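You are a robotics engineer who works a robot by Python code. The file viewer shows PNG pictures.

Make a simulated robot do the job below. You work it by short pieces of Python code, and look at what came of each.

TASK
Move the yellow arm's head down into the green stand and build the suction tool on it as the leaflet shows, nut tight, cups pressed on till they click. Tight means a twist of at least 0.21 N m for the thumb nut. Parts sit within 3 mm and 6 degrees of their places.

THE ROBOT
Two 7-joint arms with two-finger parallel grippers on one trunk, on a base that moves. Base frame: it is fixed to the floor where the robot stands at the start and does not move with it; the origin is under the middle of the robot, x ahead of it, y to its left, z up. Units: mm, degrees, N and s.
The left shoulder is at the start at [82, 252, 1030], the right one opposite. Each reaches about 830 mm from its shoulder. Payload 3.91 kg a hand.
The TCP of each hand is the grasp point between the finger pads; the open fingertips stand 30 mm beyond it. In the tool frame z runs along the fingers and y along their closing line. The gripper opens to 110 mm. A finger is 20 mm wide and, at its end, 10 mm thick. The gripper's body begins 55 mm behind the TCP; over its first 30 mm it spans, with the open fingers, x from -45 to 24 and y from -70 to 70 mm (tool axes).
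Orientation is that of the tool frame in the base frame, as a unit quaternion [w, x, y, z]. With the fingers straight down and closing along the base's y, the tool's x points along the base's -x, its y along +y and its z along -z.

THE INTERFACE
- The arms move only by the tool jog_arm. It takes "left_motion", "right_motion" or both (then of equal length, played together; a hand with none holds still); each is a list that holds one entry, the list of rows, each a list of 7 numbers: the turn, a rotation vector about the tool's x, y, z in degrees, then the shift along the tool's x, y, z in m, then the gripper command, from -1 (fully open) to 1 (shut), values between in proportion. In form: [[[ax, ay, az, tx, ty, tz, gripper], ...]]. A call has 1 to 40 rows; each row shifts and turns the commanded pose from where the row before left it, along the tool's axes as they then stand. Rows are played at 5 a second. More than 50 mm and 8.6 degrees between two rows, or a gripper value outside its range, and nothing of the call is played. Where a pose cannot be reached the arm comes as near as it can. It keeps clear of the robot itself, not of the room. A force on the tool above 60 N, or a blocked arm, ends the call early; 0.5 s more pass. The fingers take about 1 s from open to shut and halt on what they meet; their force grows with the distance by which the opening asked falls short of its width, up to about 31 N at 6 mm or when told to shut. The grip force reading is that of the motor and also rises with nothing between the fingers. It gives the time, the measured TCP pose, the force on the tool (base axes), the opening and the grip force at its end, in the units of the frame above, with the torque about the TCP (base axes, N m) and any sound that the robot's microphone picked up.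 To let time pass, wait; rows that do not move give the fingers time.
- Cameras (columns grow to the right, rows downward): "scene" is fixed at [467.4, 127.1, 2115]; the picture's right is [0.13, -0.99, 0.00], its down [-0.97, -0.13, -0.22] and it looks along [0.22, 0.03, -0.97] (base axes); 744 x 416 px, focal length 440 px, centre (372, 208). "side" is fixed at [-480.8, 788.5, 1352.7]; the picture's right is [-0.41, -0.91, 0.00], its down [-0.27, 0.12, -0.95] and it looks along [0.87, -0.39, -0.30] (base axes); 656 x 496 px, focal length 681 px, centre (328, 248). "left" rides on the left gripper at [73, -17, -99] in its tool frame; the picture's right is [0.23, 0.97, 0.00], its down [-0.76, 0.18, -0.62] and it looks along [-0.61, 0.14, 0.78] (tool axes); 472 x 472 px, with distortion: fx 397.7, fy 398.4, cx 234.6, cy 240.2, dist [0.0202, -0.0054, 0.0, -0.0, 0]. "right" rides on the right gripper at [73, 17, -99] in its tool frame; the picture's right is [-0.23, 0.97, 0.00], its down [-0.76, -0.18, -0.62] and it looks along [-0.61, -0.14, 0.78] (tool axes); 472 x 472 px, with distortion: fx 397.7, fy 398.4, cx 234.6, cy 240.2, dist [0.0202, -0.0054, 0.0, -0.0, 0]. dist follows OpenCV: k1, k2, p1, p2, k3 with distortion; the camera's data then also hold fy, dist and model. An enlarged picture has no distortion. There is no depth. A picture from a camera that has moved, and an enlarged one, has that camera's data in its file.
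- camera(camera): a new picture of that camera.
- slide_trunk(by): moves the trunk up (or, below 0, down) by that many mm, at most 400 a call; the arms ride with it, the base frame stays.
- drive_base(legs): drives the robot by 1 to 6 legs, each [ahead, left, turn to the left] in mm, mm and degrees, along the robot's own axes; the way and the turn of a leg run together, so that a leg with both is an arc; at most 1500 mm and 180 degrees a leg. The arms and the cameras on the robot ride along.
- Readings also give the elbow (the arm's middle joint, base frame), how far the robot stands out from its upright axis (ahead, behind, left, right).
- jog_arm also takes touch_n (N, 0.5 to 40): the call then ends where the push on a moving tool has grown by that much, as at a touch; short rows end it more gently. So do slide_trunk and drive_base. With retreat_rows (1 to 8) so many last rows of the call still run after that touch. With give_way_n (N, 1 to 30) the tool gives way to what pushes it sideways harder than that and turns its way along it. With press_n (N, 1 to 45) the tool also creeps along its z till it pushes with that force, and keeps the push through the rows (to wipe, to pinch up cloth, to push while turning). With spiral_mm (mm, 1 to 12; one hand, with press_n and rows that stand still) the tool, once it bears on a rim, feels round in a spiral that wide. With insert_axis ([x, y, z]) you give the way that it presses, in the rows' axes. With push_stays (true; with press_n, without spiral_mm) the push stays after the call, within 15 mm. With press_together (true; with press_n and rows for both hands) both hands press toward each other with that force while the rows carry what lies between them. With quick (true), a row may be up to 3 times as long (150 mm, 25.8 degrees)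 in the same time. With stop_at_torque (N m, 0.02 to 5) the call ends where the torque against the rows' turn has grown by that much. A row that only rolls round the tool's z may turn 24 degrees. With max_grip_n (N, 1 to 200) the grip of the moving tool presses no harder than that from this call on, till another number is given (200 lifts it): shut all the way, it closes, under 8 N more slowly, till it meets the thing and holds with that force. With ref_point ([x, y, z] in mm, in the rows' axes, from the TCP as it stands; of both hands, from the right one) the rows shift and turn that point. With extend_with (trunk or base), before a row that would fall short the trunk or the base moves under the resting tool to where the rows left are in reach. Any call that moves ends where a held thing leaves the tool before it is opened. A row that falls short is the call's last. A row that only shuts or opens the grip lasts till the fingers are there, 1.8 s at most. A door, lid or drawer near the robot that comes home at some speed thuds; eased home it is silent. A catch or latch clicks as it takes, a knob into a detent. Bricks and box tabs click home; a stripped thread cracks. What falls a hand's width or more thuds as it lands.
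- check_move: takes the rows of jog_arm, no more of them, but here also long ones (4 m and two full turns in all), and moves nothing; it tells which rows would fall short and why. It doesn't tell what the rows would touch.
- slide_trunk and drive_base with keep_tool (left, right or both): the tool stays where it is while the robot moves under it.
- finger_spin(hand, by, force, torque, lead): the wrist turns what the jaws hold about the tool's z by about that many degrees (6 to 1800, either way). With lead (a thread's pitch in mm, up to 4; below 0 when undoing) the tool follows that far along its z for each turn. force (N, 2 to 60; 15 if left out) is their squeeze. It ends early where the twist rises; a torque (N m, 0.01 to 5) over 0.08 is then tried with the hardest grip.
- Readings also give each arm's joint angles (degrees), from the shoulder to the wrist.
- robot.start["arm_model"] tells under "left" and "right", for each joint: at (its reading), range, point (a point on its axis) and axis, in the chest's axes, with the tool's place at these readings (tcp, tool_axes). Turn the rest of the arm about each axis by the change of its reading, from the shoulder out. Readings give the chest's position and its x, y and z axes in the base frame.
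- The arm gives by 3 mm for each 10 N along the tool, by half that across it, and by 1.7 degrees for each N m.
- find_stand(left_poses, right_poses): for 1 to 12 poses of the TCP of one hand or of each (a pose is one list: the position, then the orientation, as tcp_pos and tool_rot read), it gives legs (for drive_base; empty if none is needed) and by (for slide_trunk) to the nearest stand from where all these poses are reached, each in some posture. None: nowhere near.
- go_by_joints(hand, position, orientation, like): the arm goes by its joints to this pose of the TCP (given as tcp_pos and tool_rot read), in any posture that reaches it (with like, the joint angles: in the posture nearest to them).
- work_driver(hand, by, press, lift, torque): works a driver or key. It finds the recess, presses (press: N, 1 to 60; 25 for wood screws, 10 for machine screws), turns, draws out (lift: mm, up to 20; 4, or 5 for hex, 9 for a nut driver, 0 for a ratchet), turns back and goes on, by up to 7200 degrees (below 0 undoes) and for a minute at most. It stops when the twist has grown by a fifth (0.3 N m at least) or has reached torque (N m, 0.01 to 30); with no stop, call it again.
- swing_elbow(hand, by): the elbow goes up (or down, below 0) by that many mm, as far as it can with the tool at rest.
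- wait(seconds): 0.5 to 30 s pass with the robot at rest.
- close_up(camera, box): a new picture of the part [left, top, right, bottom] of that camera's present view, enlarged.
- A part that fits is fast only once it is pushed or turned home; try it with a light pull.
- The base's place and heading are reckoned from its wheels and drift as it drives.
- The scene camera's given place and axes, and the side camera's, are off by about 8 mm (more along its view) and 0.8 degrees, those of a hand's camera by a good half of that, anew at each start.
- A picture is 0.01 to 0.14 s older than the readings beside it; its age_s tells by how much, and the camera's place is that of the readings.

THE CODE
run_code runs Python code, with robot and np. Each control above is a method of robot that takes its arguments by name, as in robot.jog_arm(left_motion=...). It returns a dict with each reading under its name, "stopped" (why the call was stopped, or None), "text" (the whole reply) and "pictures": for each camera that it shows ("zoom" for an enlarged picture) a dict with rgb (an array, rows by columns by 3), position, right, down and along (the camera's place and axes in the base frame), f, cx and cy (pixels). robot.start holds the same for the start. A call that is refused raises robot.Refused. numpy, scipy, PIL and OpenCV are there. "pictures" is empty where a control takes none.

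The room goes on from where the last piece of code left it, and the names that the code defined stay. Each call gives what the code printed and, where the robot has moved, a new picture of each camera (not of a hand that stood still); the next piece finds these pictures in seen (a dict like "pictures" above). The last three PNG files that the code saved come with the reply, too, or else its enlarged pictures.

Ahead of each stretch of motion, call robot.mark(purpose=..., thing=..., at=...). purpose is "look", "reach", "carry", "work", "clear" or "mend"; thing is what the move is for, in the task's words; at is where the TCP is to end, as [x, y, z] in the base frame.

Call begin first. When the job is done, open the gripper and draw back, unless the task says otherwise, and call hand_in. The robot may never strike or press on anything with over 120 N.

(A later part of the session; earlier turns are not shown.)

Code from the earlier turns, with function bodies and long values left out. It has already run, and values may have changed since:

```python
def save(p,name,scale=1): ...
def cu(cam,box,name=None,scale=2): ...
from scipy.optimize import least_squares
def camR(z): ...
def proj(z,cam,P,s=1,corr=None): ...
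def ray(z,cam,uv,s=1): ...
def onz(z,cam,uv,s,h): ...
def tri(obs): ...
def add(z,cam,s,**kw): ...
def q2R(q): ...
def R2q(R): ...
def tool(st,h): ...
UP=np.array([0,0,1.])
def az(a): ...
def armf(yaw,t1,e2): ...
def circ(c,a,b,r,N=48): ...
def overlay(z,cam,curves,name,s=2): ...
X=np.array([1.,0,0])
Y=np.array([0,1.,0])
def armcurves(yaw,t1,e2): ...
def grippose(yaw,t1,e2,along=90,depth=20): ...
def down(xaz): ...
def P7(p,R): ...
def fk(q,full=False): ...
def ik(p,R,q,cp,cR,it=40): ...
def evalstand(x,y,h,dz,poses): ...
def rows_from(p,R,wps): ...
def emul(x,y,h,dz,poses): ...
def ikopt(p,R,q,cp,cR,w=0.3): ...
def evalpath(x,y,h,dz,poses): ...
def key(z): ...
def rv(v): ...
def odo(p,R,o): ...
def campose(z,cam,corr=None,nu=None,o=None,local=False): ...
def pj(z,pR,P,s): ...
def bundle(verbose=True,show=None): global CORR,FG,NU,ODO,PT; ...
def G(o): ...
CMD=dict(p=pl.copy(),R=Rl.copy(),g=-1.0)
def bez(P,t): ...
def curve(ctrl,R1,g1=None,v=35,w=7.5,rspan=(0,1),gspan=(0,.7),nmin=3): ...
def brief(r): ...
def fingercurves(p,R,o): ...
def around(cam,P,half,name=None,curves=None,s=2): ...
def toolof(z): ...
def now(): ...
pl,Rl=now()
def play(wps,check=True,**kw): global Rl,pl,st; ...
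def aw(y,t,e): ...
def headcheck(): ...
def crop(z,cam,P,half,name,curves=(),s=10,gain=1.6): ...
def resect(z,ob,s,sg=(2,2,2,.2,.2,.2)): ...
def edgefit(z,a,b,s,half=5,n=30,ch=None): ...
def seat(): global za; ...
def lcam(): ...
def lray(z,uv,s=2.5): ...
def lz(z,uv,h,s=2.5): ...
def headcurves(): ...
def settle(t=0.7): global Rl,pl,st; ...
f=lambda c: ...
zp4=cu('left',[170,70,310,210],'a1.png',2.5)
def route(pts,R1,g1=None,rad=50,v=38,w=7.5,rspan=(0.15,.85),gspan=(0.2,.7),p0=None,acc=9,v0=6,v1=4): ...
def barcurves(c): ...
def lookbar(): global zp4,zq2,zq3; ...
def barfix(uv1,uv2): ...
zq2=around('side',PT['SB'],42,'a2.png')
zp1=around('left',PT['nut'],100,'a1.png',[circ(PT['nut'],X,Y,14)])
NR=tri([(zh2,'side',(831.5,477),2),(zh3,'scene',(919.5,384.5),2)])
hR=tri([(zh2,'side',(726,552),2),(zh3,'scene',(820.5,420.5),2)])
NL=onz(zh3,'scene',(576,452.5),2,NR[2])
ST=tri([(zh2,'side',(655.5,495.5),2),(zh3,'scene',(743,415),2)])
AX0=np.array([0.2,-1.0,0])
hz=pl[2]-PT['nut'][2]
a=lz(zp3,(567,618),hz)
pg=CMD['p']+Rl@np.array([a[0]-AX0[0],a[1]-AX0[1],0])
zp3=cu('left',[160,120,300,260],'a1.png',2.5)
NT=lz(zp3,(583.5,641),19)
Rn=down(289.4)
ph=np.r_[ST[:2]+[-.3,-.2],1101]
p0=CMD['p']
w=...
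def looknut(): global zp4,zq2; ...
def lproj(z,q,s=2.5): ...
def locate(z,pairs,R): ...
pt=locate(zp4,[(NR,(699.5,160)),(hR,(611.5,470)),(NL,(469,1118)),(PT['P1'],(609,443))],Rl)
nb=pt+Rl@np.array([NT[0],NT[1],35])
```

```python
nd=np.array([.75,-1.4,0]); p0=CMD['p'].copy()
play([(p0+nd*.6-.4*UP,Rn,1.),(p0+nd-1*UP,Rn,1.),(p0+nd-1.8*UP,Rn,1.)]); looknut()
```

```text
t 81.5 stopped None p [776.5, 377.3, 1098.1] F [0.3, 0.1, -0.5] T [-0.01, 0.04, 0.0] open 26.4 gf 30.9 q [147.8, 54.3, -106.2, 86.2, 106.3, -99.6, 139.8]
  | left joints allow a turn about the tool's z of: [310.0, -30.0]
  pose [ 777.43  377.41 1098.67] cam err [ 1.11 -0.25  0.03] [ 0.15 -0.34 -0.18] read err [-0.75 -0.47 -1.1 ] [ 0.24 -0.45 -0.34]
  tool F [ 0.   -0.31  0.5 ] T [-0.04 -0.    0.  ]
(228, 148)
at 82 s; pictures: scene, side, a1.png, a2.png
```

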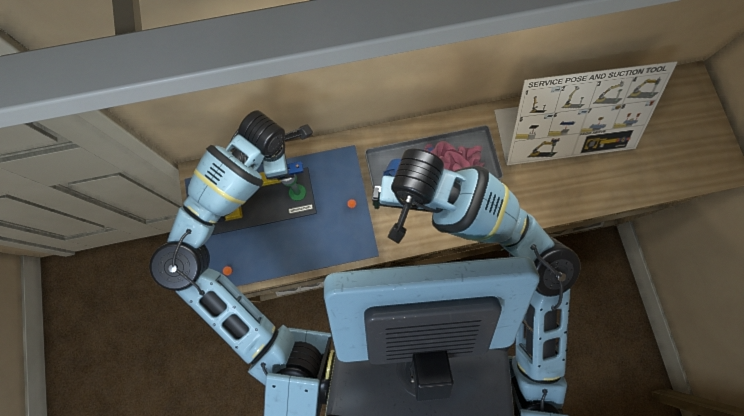

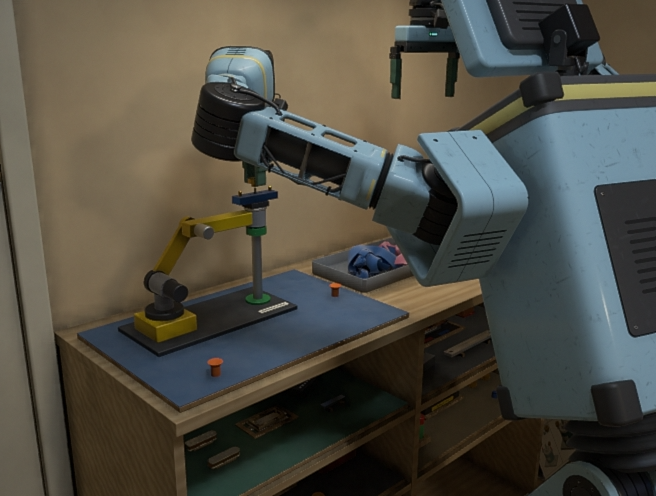

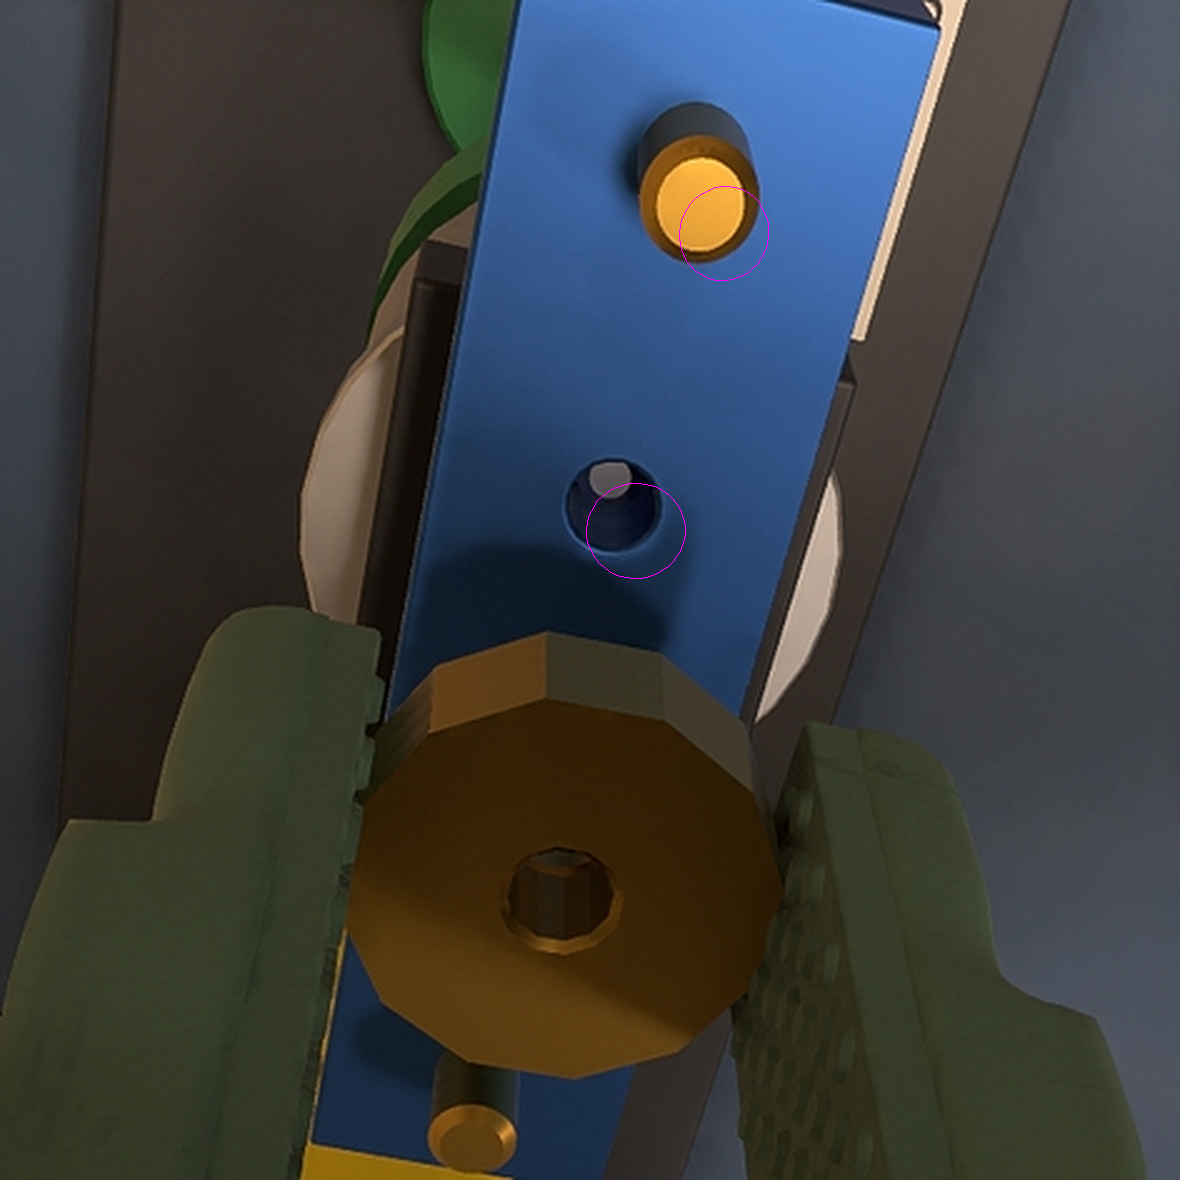

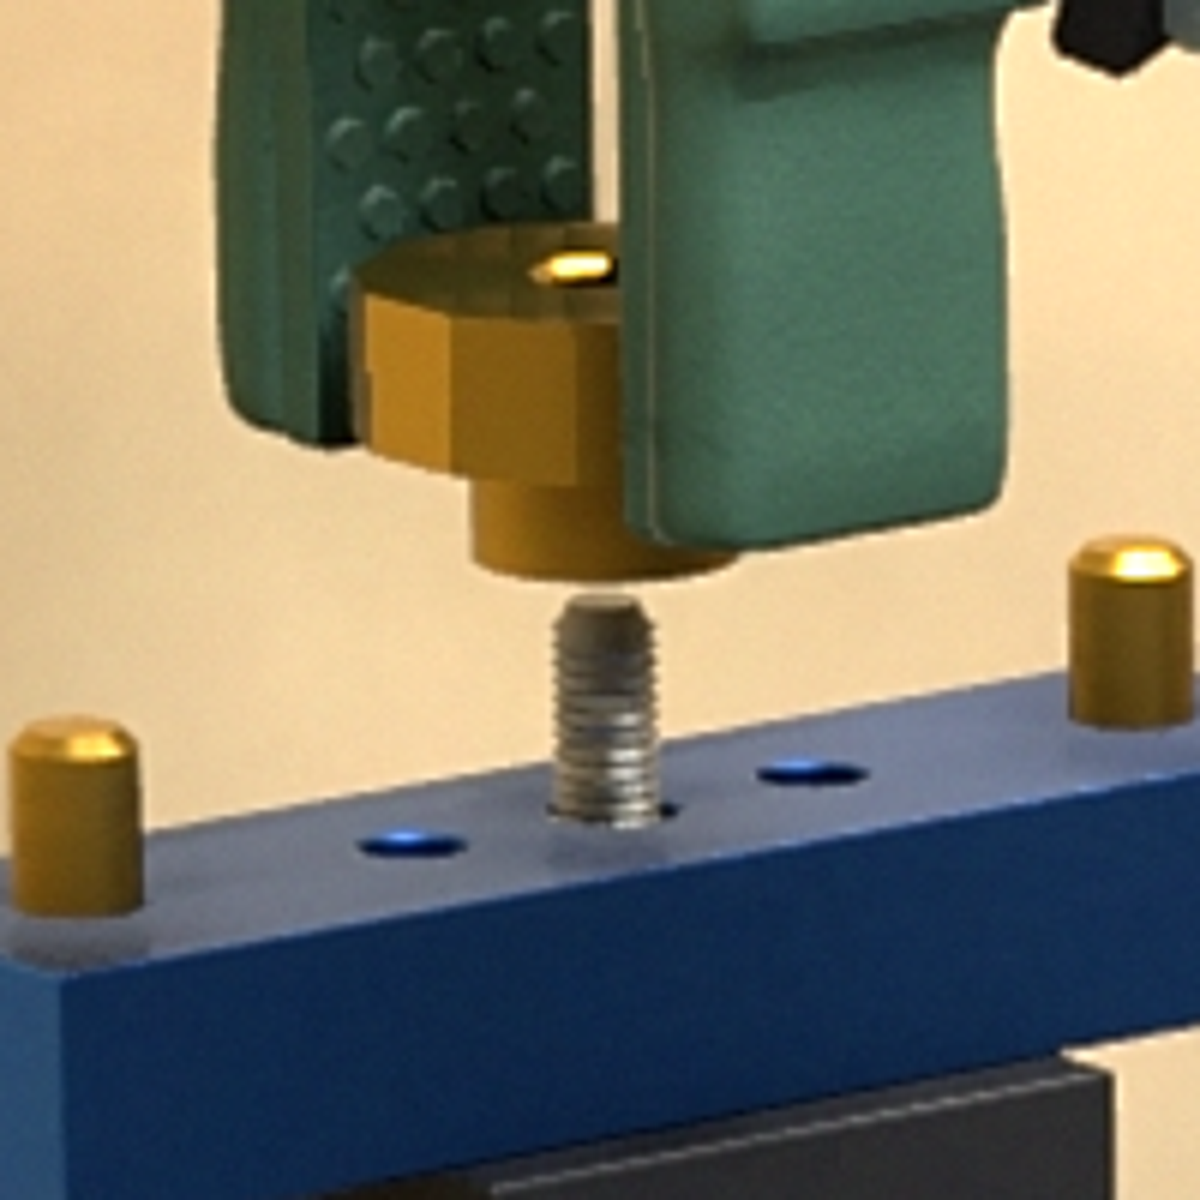

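```python
pt=locate(zp4,[(NR,(700.5,204)),(hR,(613.5,506)),(NL,(471,1144)),(PT['P1'],(611,478))],Rl)
nb=pt+Rl@np.array([NT[0],NT[1],35]); nd=ST-nb; print('need',nd); nd[2]=0
p0=CMD['p']+nd*.6
play([(p0-z*UP,Rn,1.) for z in np.arange(1.2,13.3,1.2)],touch_n=4); looknut()
```

```text
tcp [ 775.98  378.37 1098.41] [-0.53 -1.29  1.21  2.78 -0.3  -0.85 -0.34 -0.56]
need [-0.37  0.5  -2.16]
t 84.4 stopped stopped in row 11 (left hand): the force on the tool changed by as much as was asked; the commanded pose now lies on the row's line, as far along as the tool got p [776.2, 378.0, 1086.7] F [0.2, 0.2, -0.9] T [0.0, 0.08, -0.01] open 26.4 gf 31.4 q [146.8, 54.9, -106.2, 87.2, 105.6, -98.6, 140.1]
  | left joints allow a turn about the tool's z of: [310.0, -30.0]
  | stopped in row 11 (left hand): the force on the tool changed by as much as was asked; the commanded pose now lies on the row's line, as far along as the tool got
  pose [ 777.07  377.89 1088.16] cam err [ 0.91 -0.29  3.61] [ 0.3  -0.32 -0.18] read err [-0.83 -0.07  0.7 ] [ 0.28 -0.2  -0.28]
  tool F [-0.12 -0.25  0.9 ] T [-0.08 -0.03  0.01]
(228, 148)
at 84 s; pictures: scene, left, side, a1.png, a2.png
```

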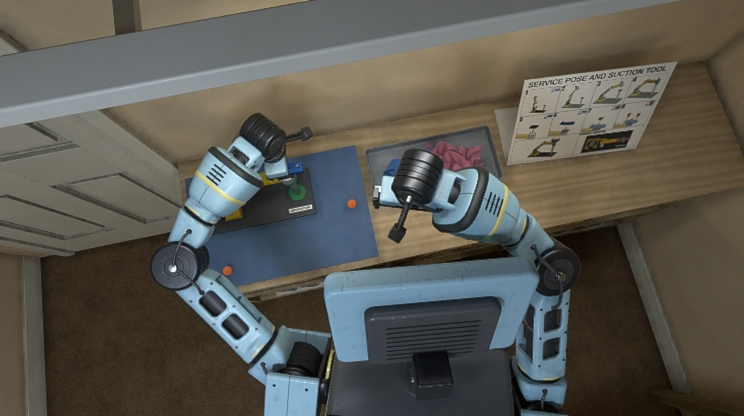

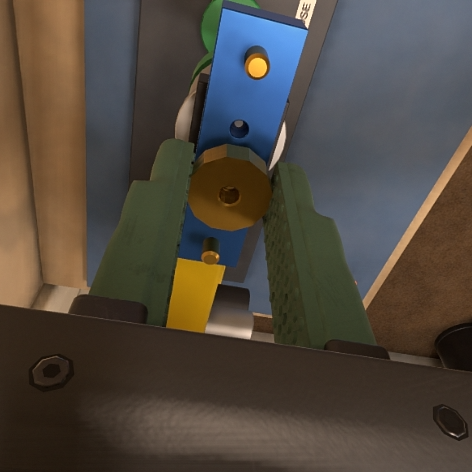

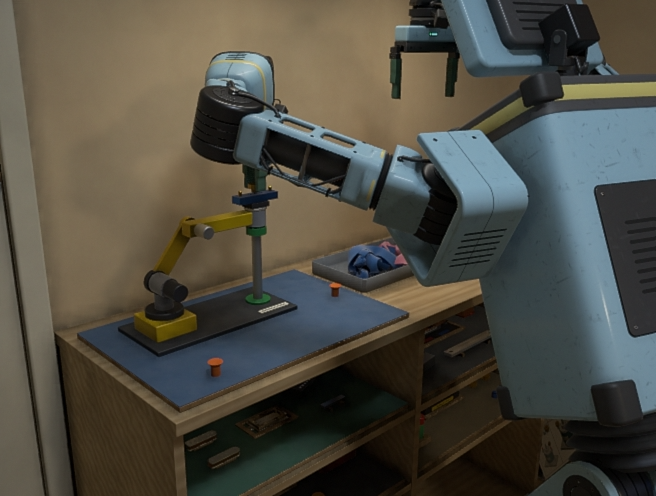

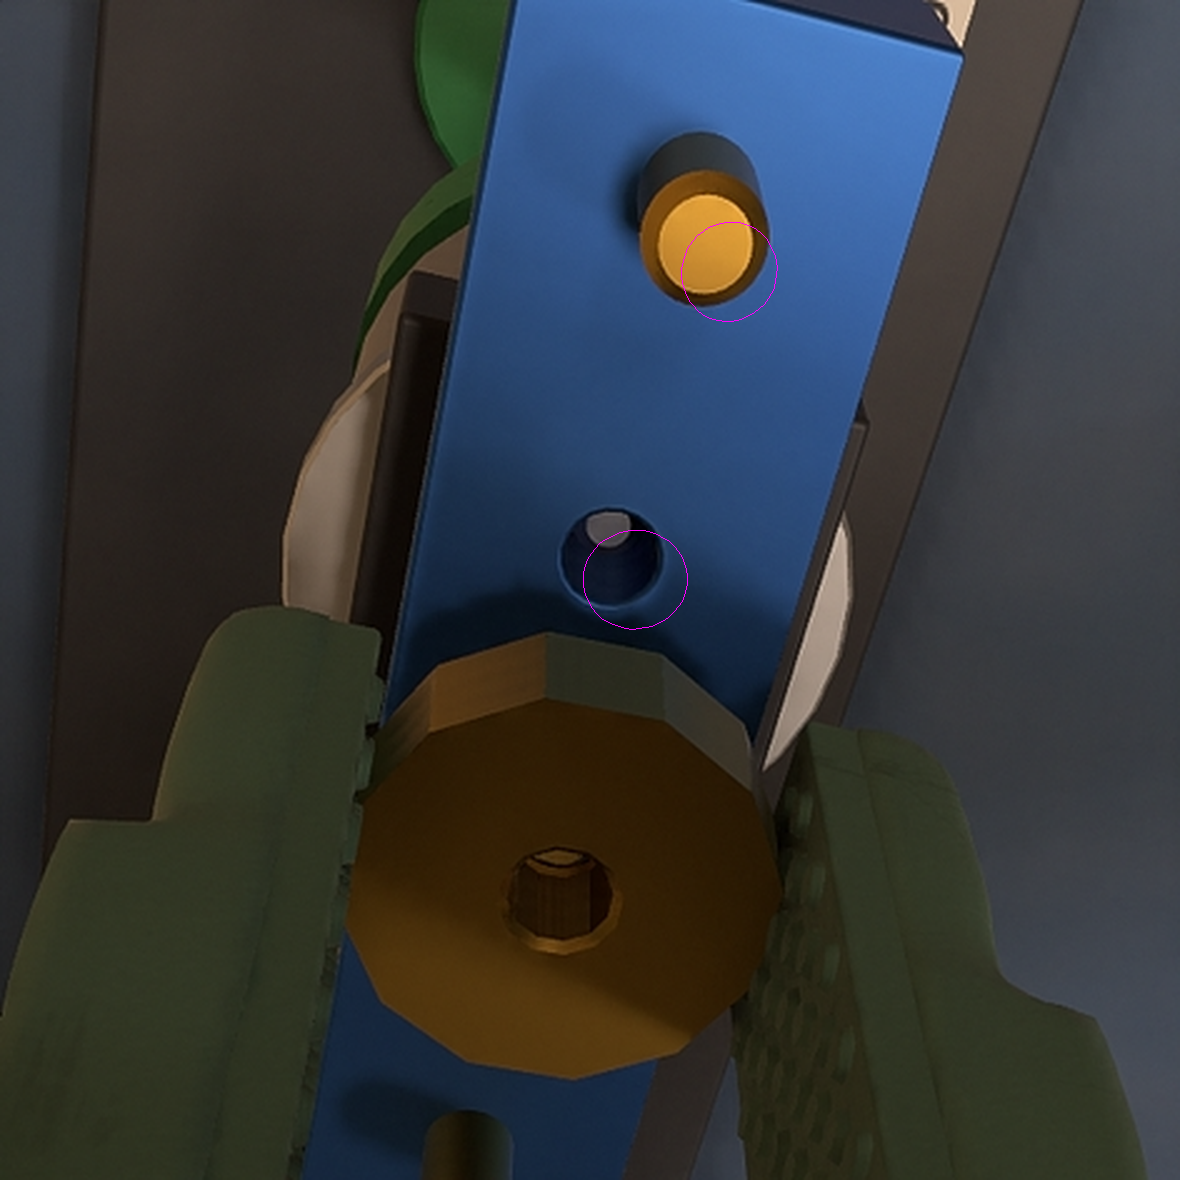

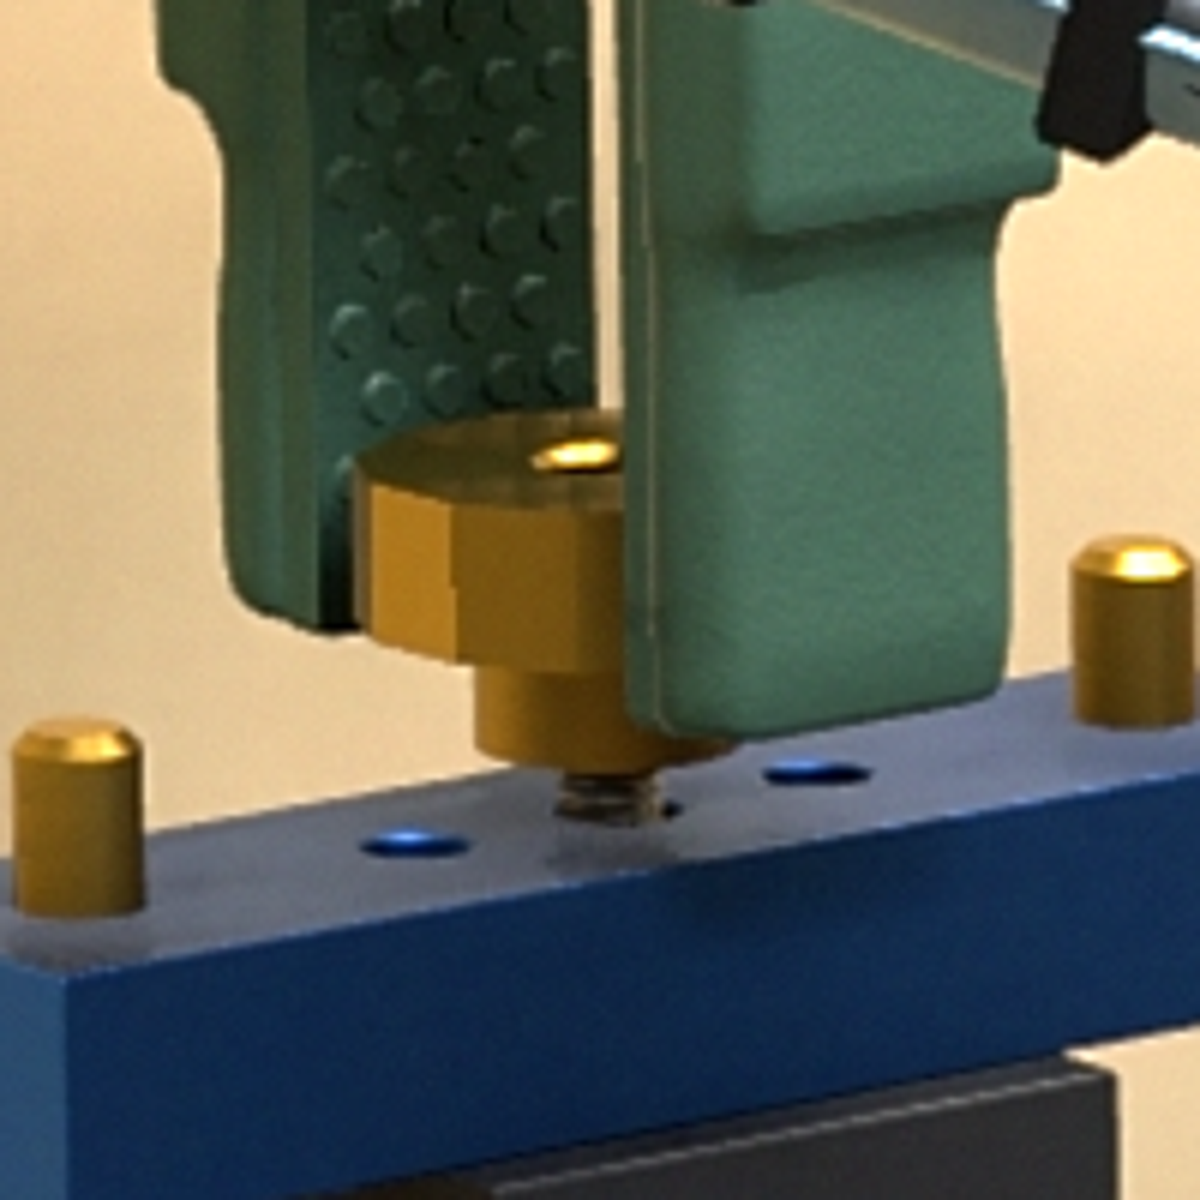

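```python
robot.mark(purpose='work',thing="thumb nut",at=(pl-4*UP).tolist())
CMD['R']=Rn.copy(); p0=CMD['p'].copy()
play([(p0,down(289.4-a),1.) for a in [6,18,36]+list(range(56,260,20))+[272,280]],press_n=4,stop_at_torque=0.2); looknut()
```

```text
t 88.3 stopped None p [777.6, 378.4, 1087.1] F [0.9, 0.2, 5.8] T [0.03, 0.05, 0.06] open 26.4 gf 30.9 q [127.4, 55.4, -78.1, 86.8, 94.6, -110.0, -138.1]
  | left joints allow a turn about the tool's z of: [30.0, -310.0]
  pose [ 778.39  378.81 1087.18] cam err [ 2.11  1.33 -0.89] [ 0.01 -0.11 -0.1 ] read err [ 0.53  0.51 -1.06] [ 0.02 -0.23 -0.22]
  tool F [ 0.94 -0.05 -5.8 ] T [ 0.04 -0.04 -0.06]
(228, 148)
at 88 s; pictures: scene, left, side, a1.png, a2.png
```

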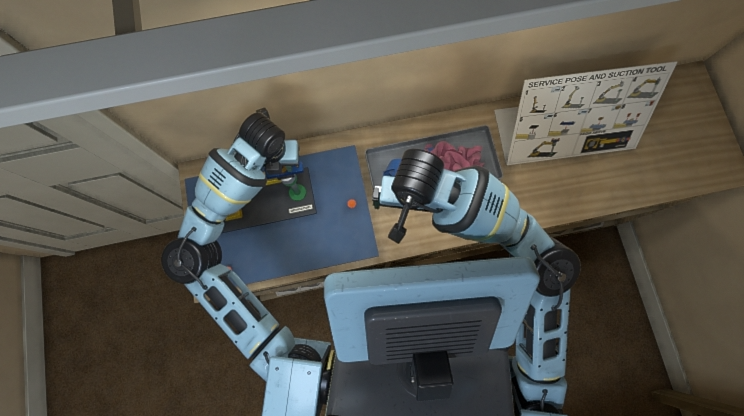

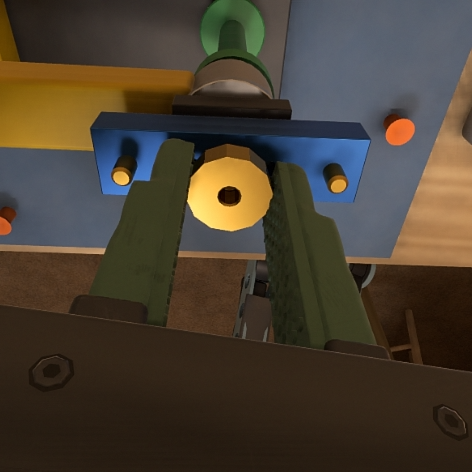

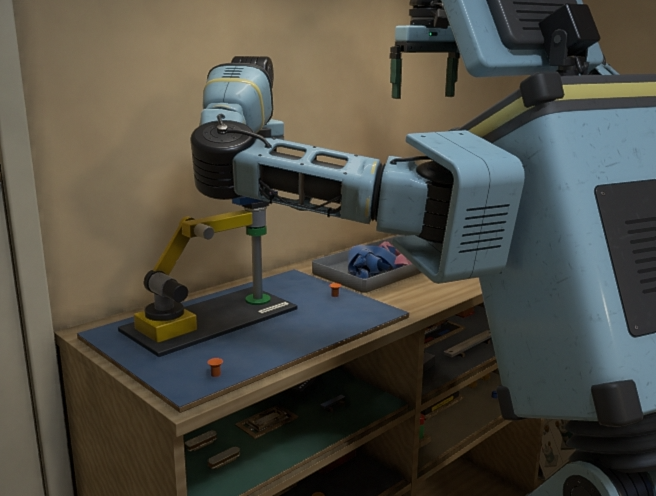

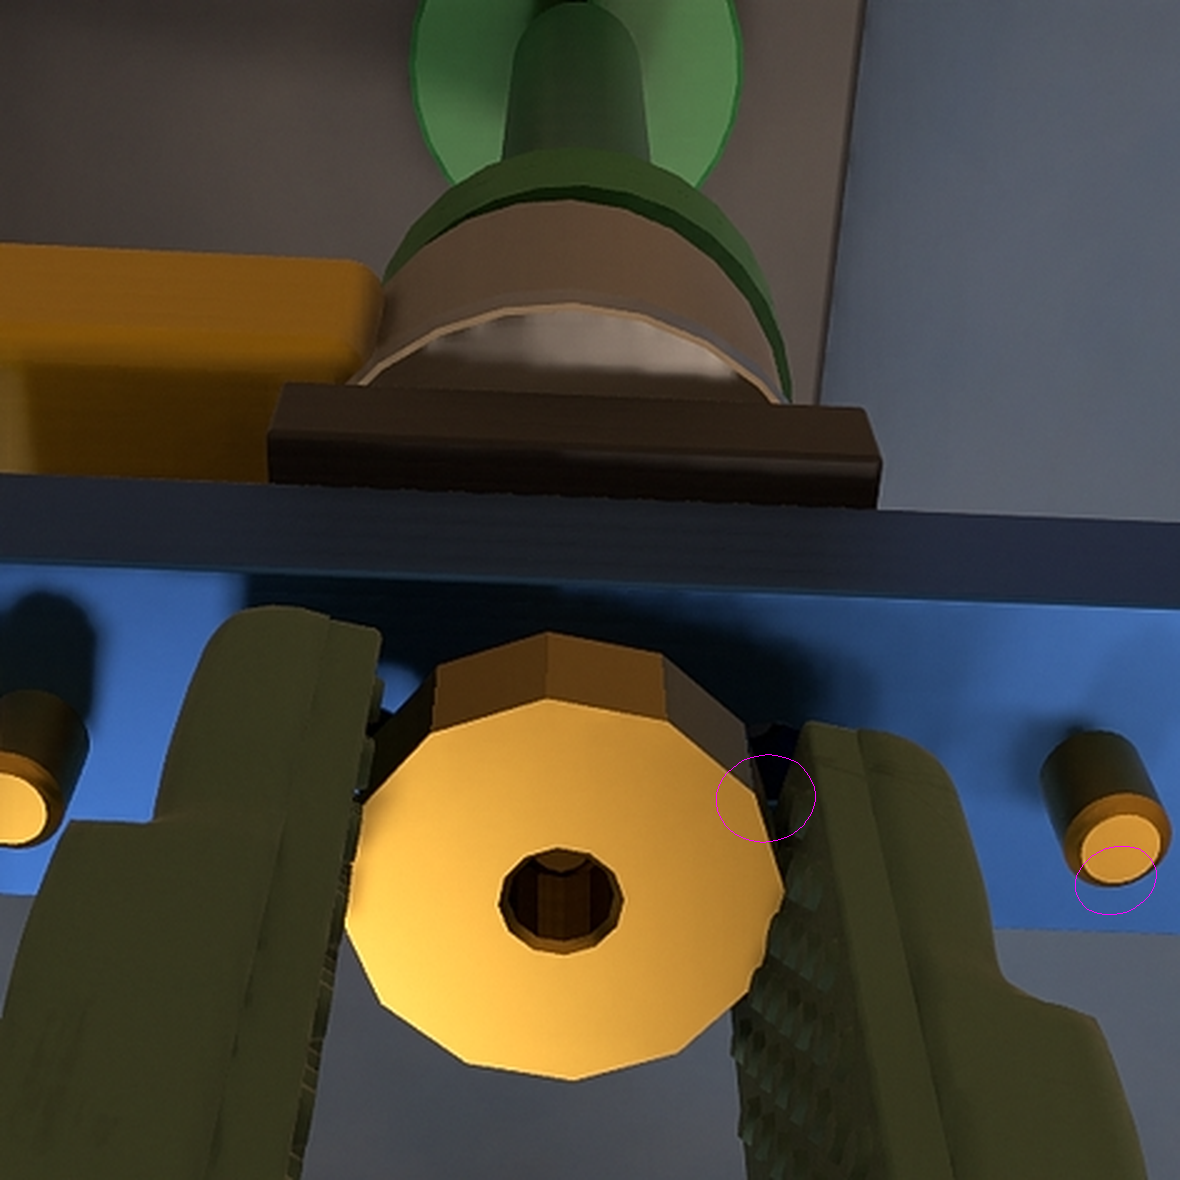

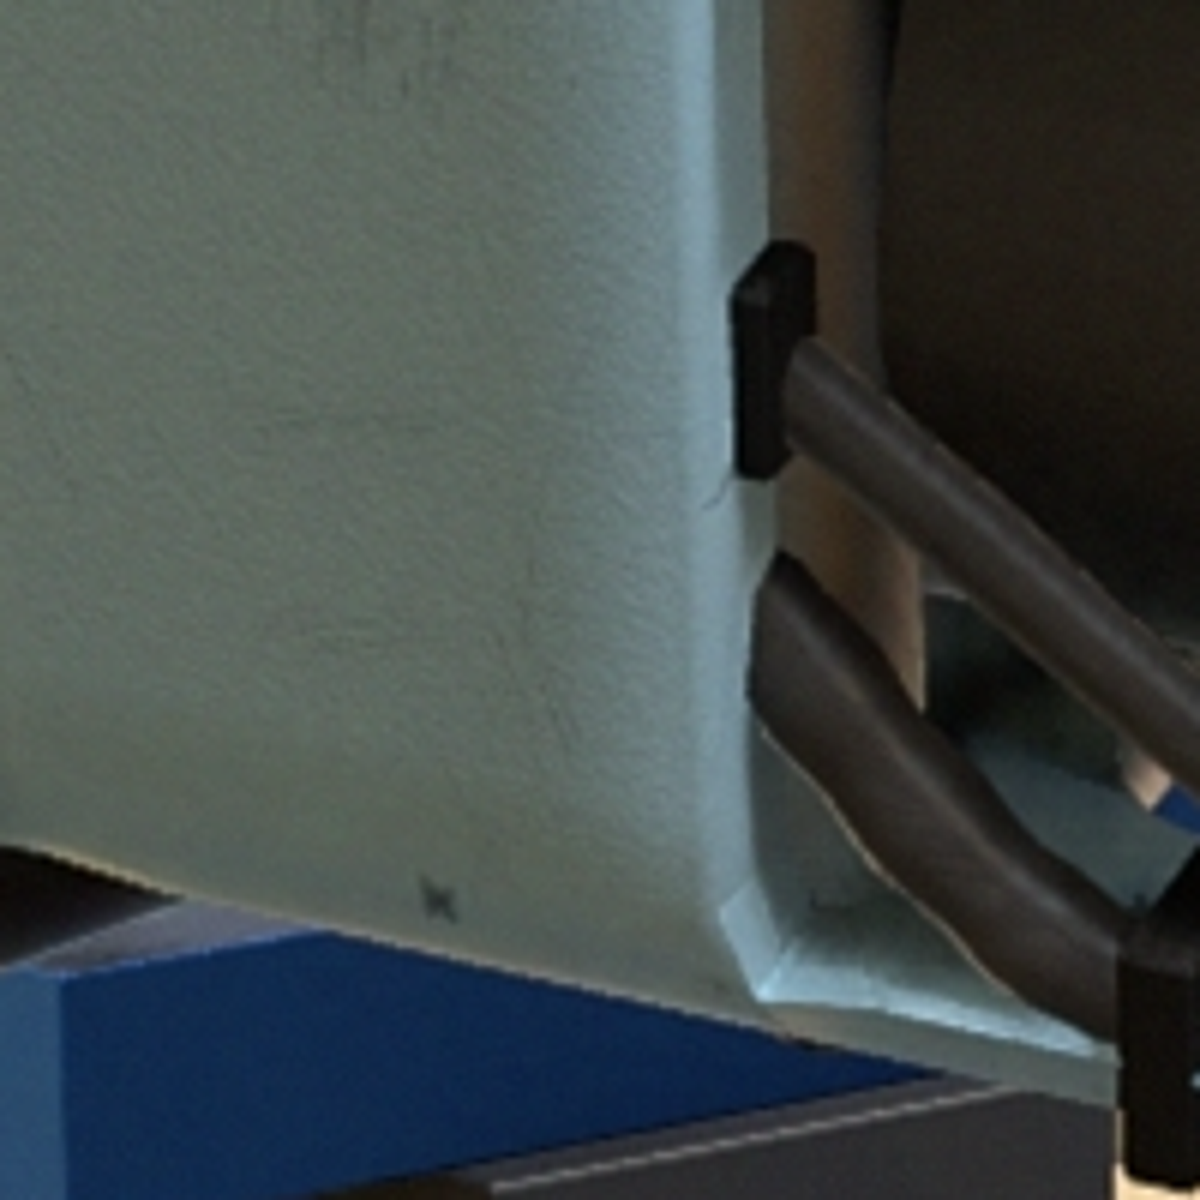

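```python
st=robot.finger_spin(hand='left',by=1800,force=20,torque=0.32,lead=1.0); brief(st); print(st['left_tool_rot']); pl,Rl=now(); print(pl)
looknut()
```

```text
t 132.5 stopped the arm has no room for the strokes p [775.1, 378.9, 1085.1] F [1.2, 2.3, 1.3] T [0.0, -0.02, -0.03] open 27.0 gf 18.7 q [119.0, 54.2, -66.0, 87.7, 89.6, -115.2, -172.3]
  | fingers rolled: 526.0
  | strokes: 11
  | stopped: the arm has no room for the strokes
[-0.001, 0.974, -0.225, 0.002]
[ 775.74  378.91 1086.55]
(228, 148)
at 133 s; pictures: scene, left, side, a1.png, a2.png
```

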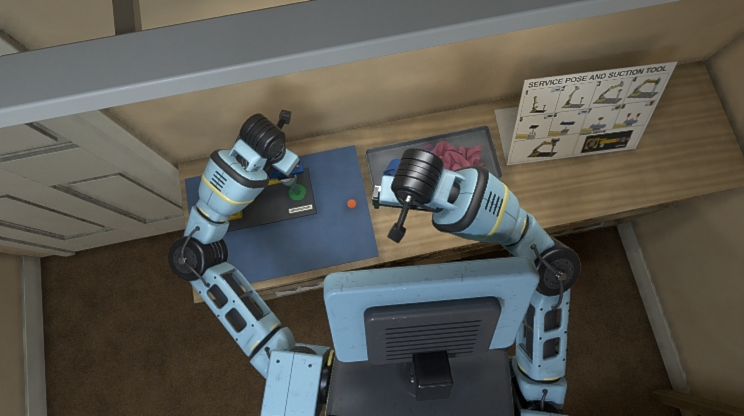

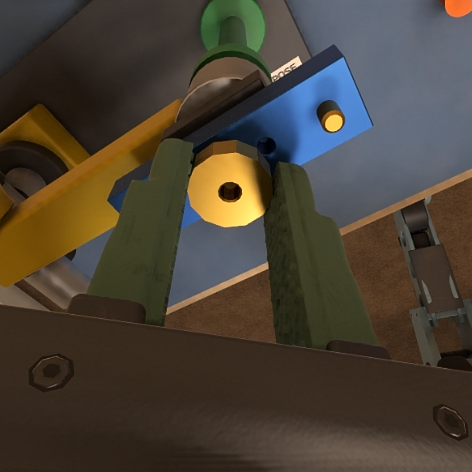

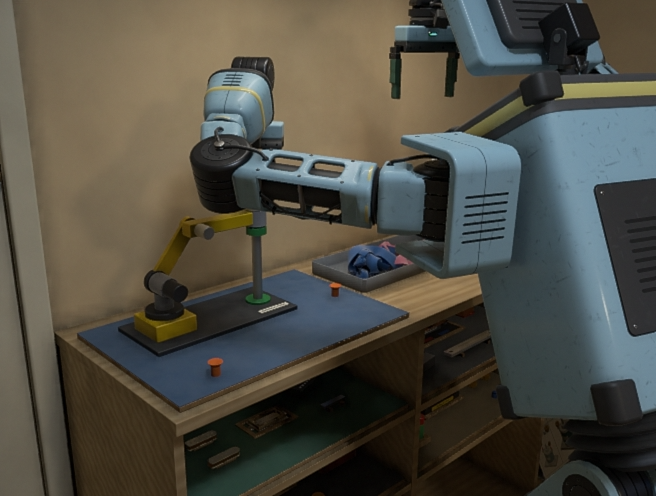

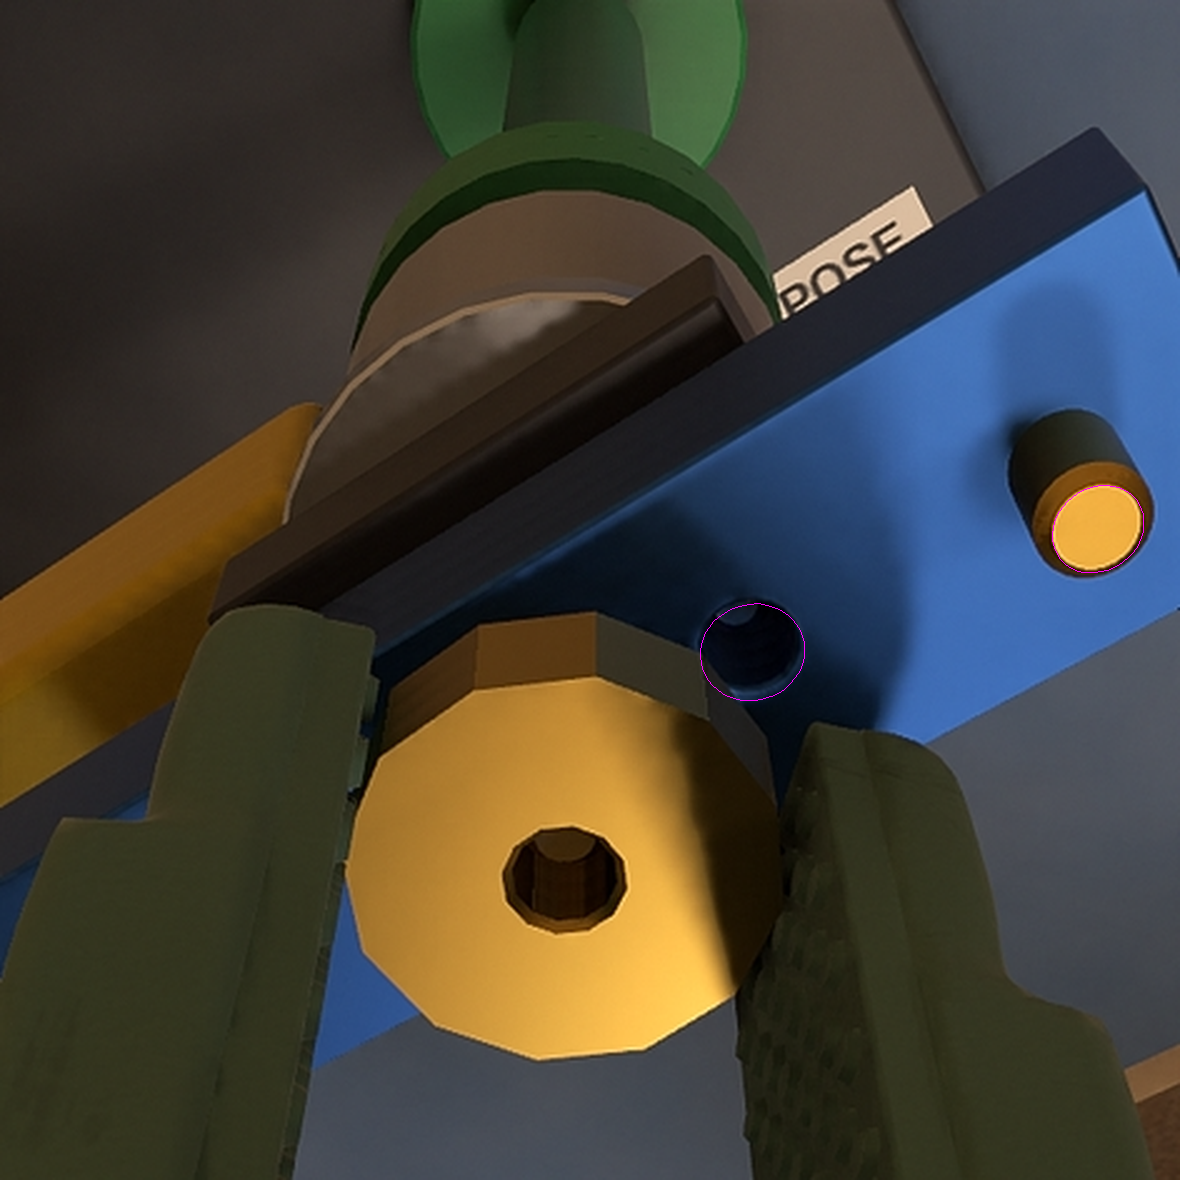

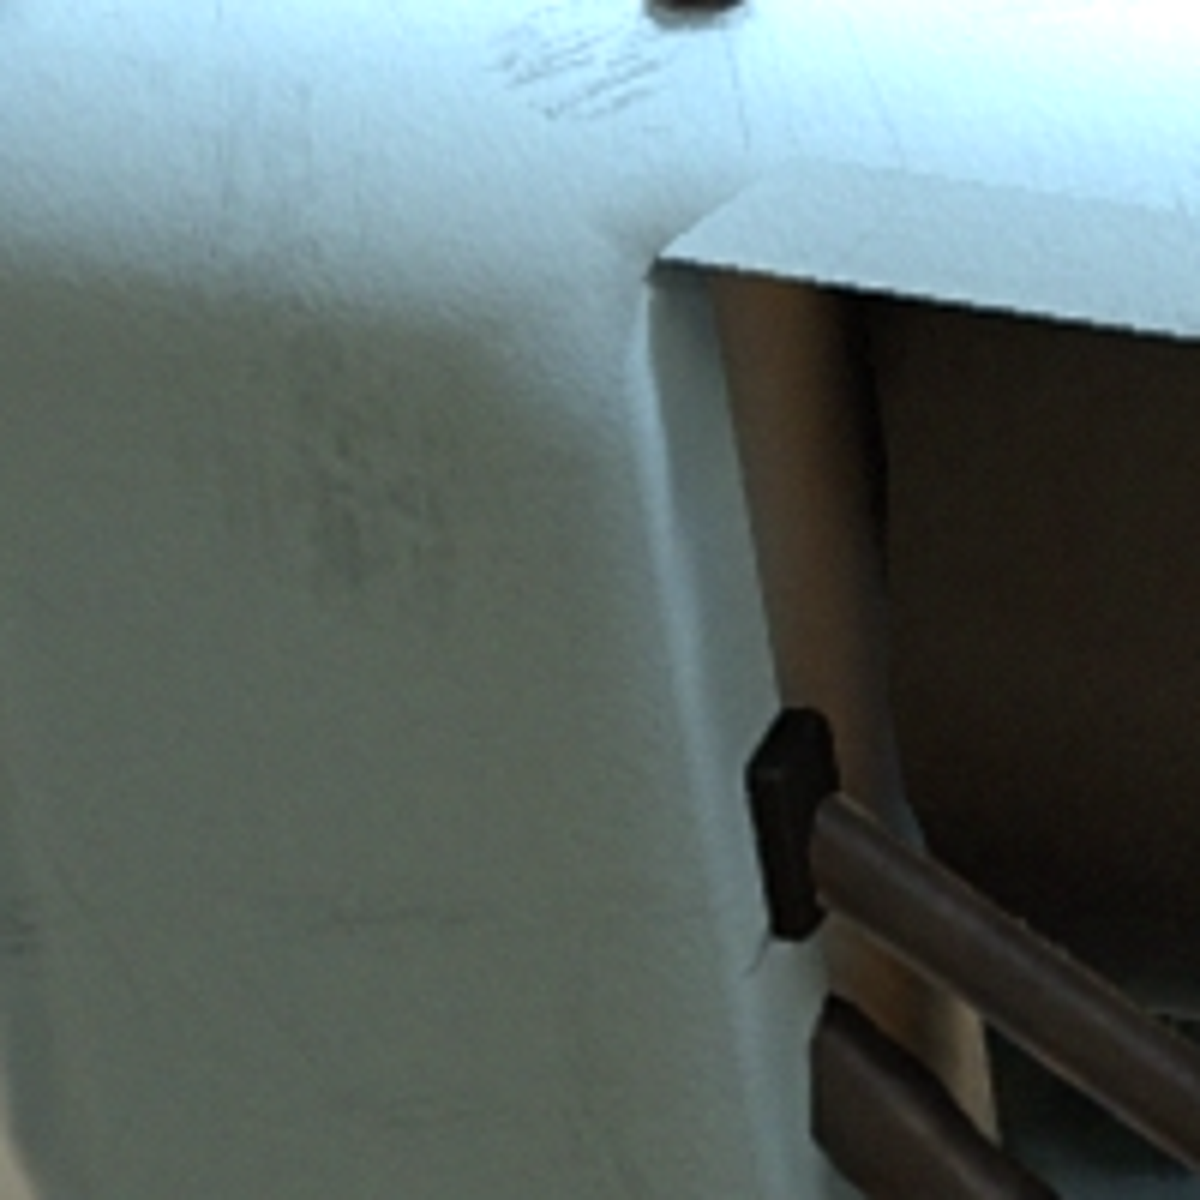

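```python
pb,Rb=tool(st,'left'); pl=(pl+pb)/2
c=lz(zp4,(565,880),19.7); vs=[lz(zp4,uv,19.7)-c for uv in((598,677),(473,690),(539,1060),(645,1050))]; va=[np.degrees(np.arctan2(v[1],v[0])) for v in vs]; print(c,np.mod(va,30),[np.linalg.norm(v) for v in vs])
a0=np.degrees(np.arctan2(Rl[1,0],Rl[0,0])); print(a0,Rl[:,2])
# world azimuth of a vertex = a0 - va ; flats square to the pads when tool-frame vertex angle is 15 mod 30
vw=a0-va[0]; a1=vw+15; a1=a1+30*np.floor((300-a1)/30); print(a1)
CMD.update(p=pl.copy(),R=down(a0),g=G(35))
def roll(p0,p1,a0,a1,g,step=22):
    n=int(np.ceil(abs(a1-a0)/step))+2; wt=np.ones(n); wt[[0,-1]]=.3; wt[[1,-2]]=.7; u=np.cumsum(wt)/wt.sum()
    return [(p0+(p1-p0)*t,down(a0+(a1-a0)*t),g) for t in u]
p0=CMD['p'].copy(); p1=p0+Rl@np.array([c[0]-0.0,0,0])+[.3,.5,-.3]
play([(p0,down(a0),G(35)),(p1,down(a0+3),G(35))]+roll(p1,p1,a0+3,a1,G(35))); looknut()
```

```text
[ 1.04 -0.98 19.7 ] [25.46 24.91 24.58 25.49] [np.float64(13.964026368478903), np.float64(14.029979142069207), np.float64(14.149583168622579), np.float64(14.20262999945425)]
-25.676865549788115 [ 0.  0. -1.]
293.86575121678675
t 136.9 stopped None p [777.1, 378.3, 1087.6] F [-0.3, -0.2, 0.3] T [0.03, 0.02, 0.02] open 35.0 gf 0.0 q [136.4, 55.9, -91.8, 87.2, 100.0, -104.1, 145.3]
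  | left joints allow a turn about the tool's z of: [310.0, -20.0]
  pose [ 777.59  378.05 1087.36] cam err [ 1.42 -1.15  1.6 ] [-0.12 -0.19 -0.64] read err [ 0.44 -0.66  2.07] [ 0.03 -0.16 -0.86]
  tool F [ 0.07  0.35 -0.3 ] T [-0.01 -0.04 -0.02]
(228, 148)
at 137 s; pictures: scene, left, side, a1.png, a2.png
```

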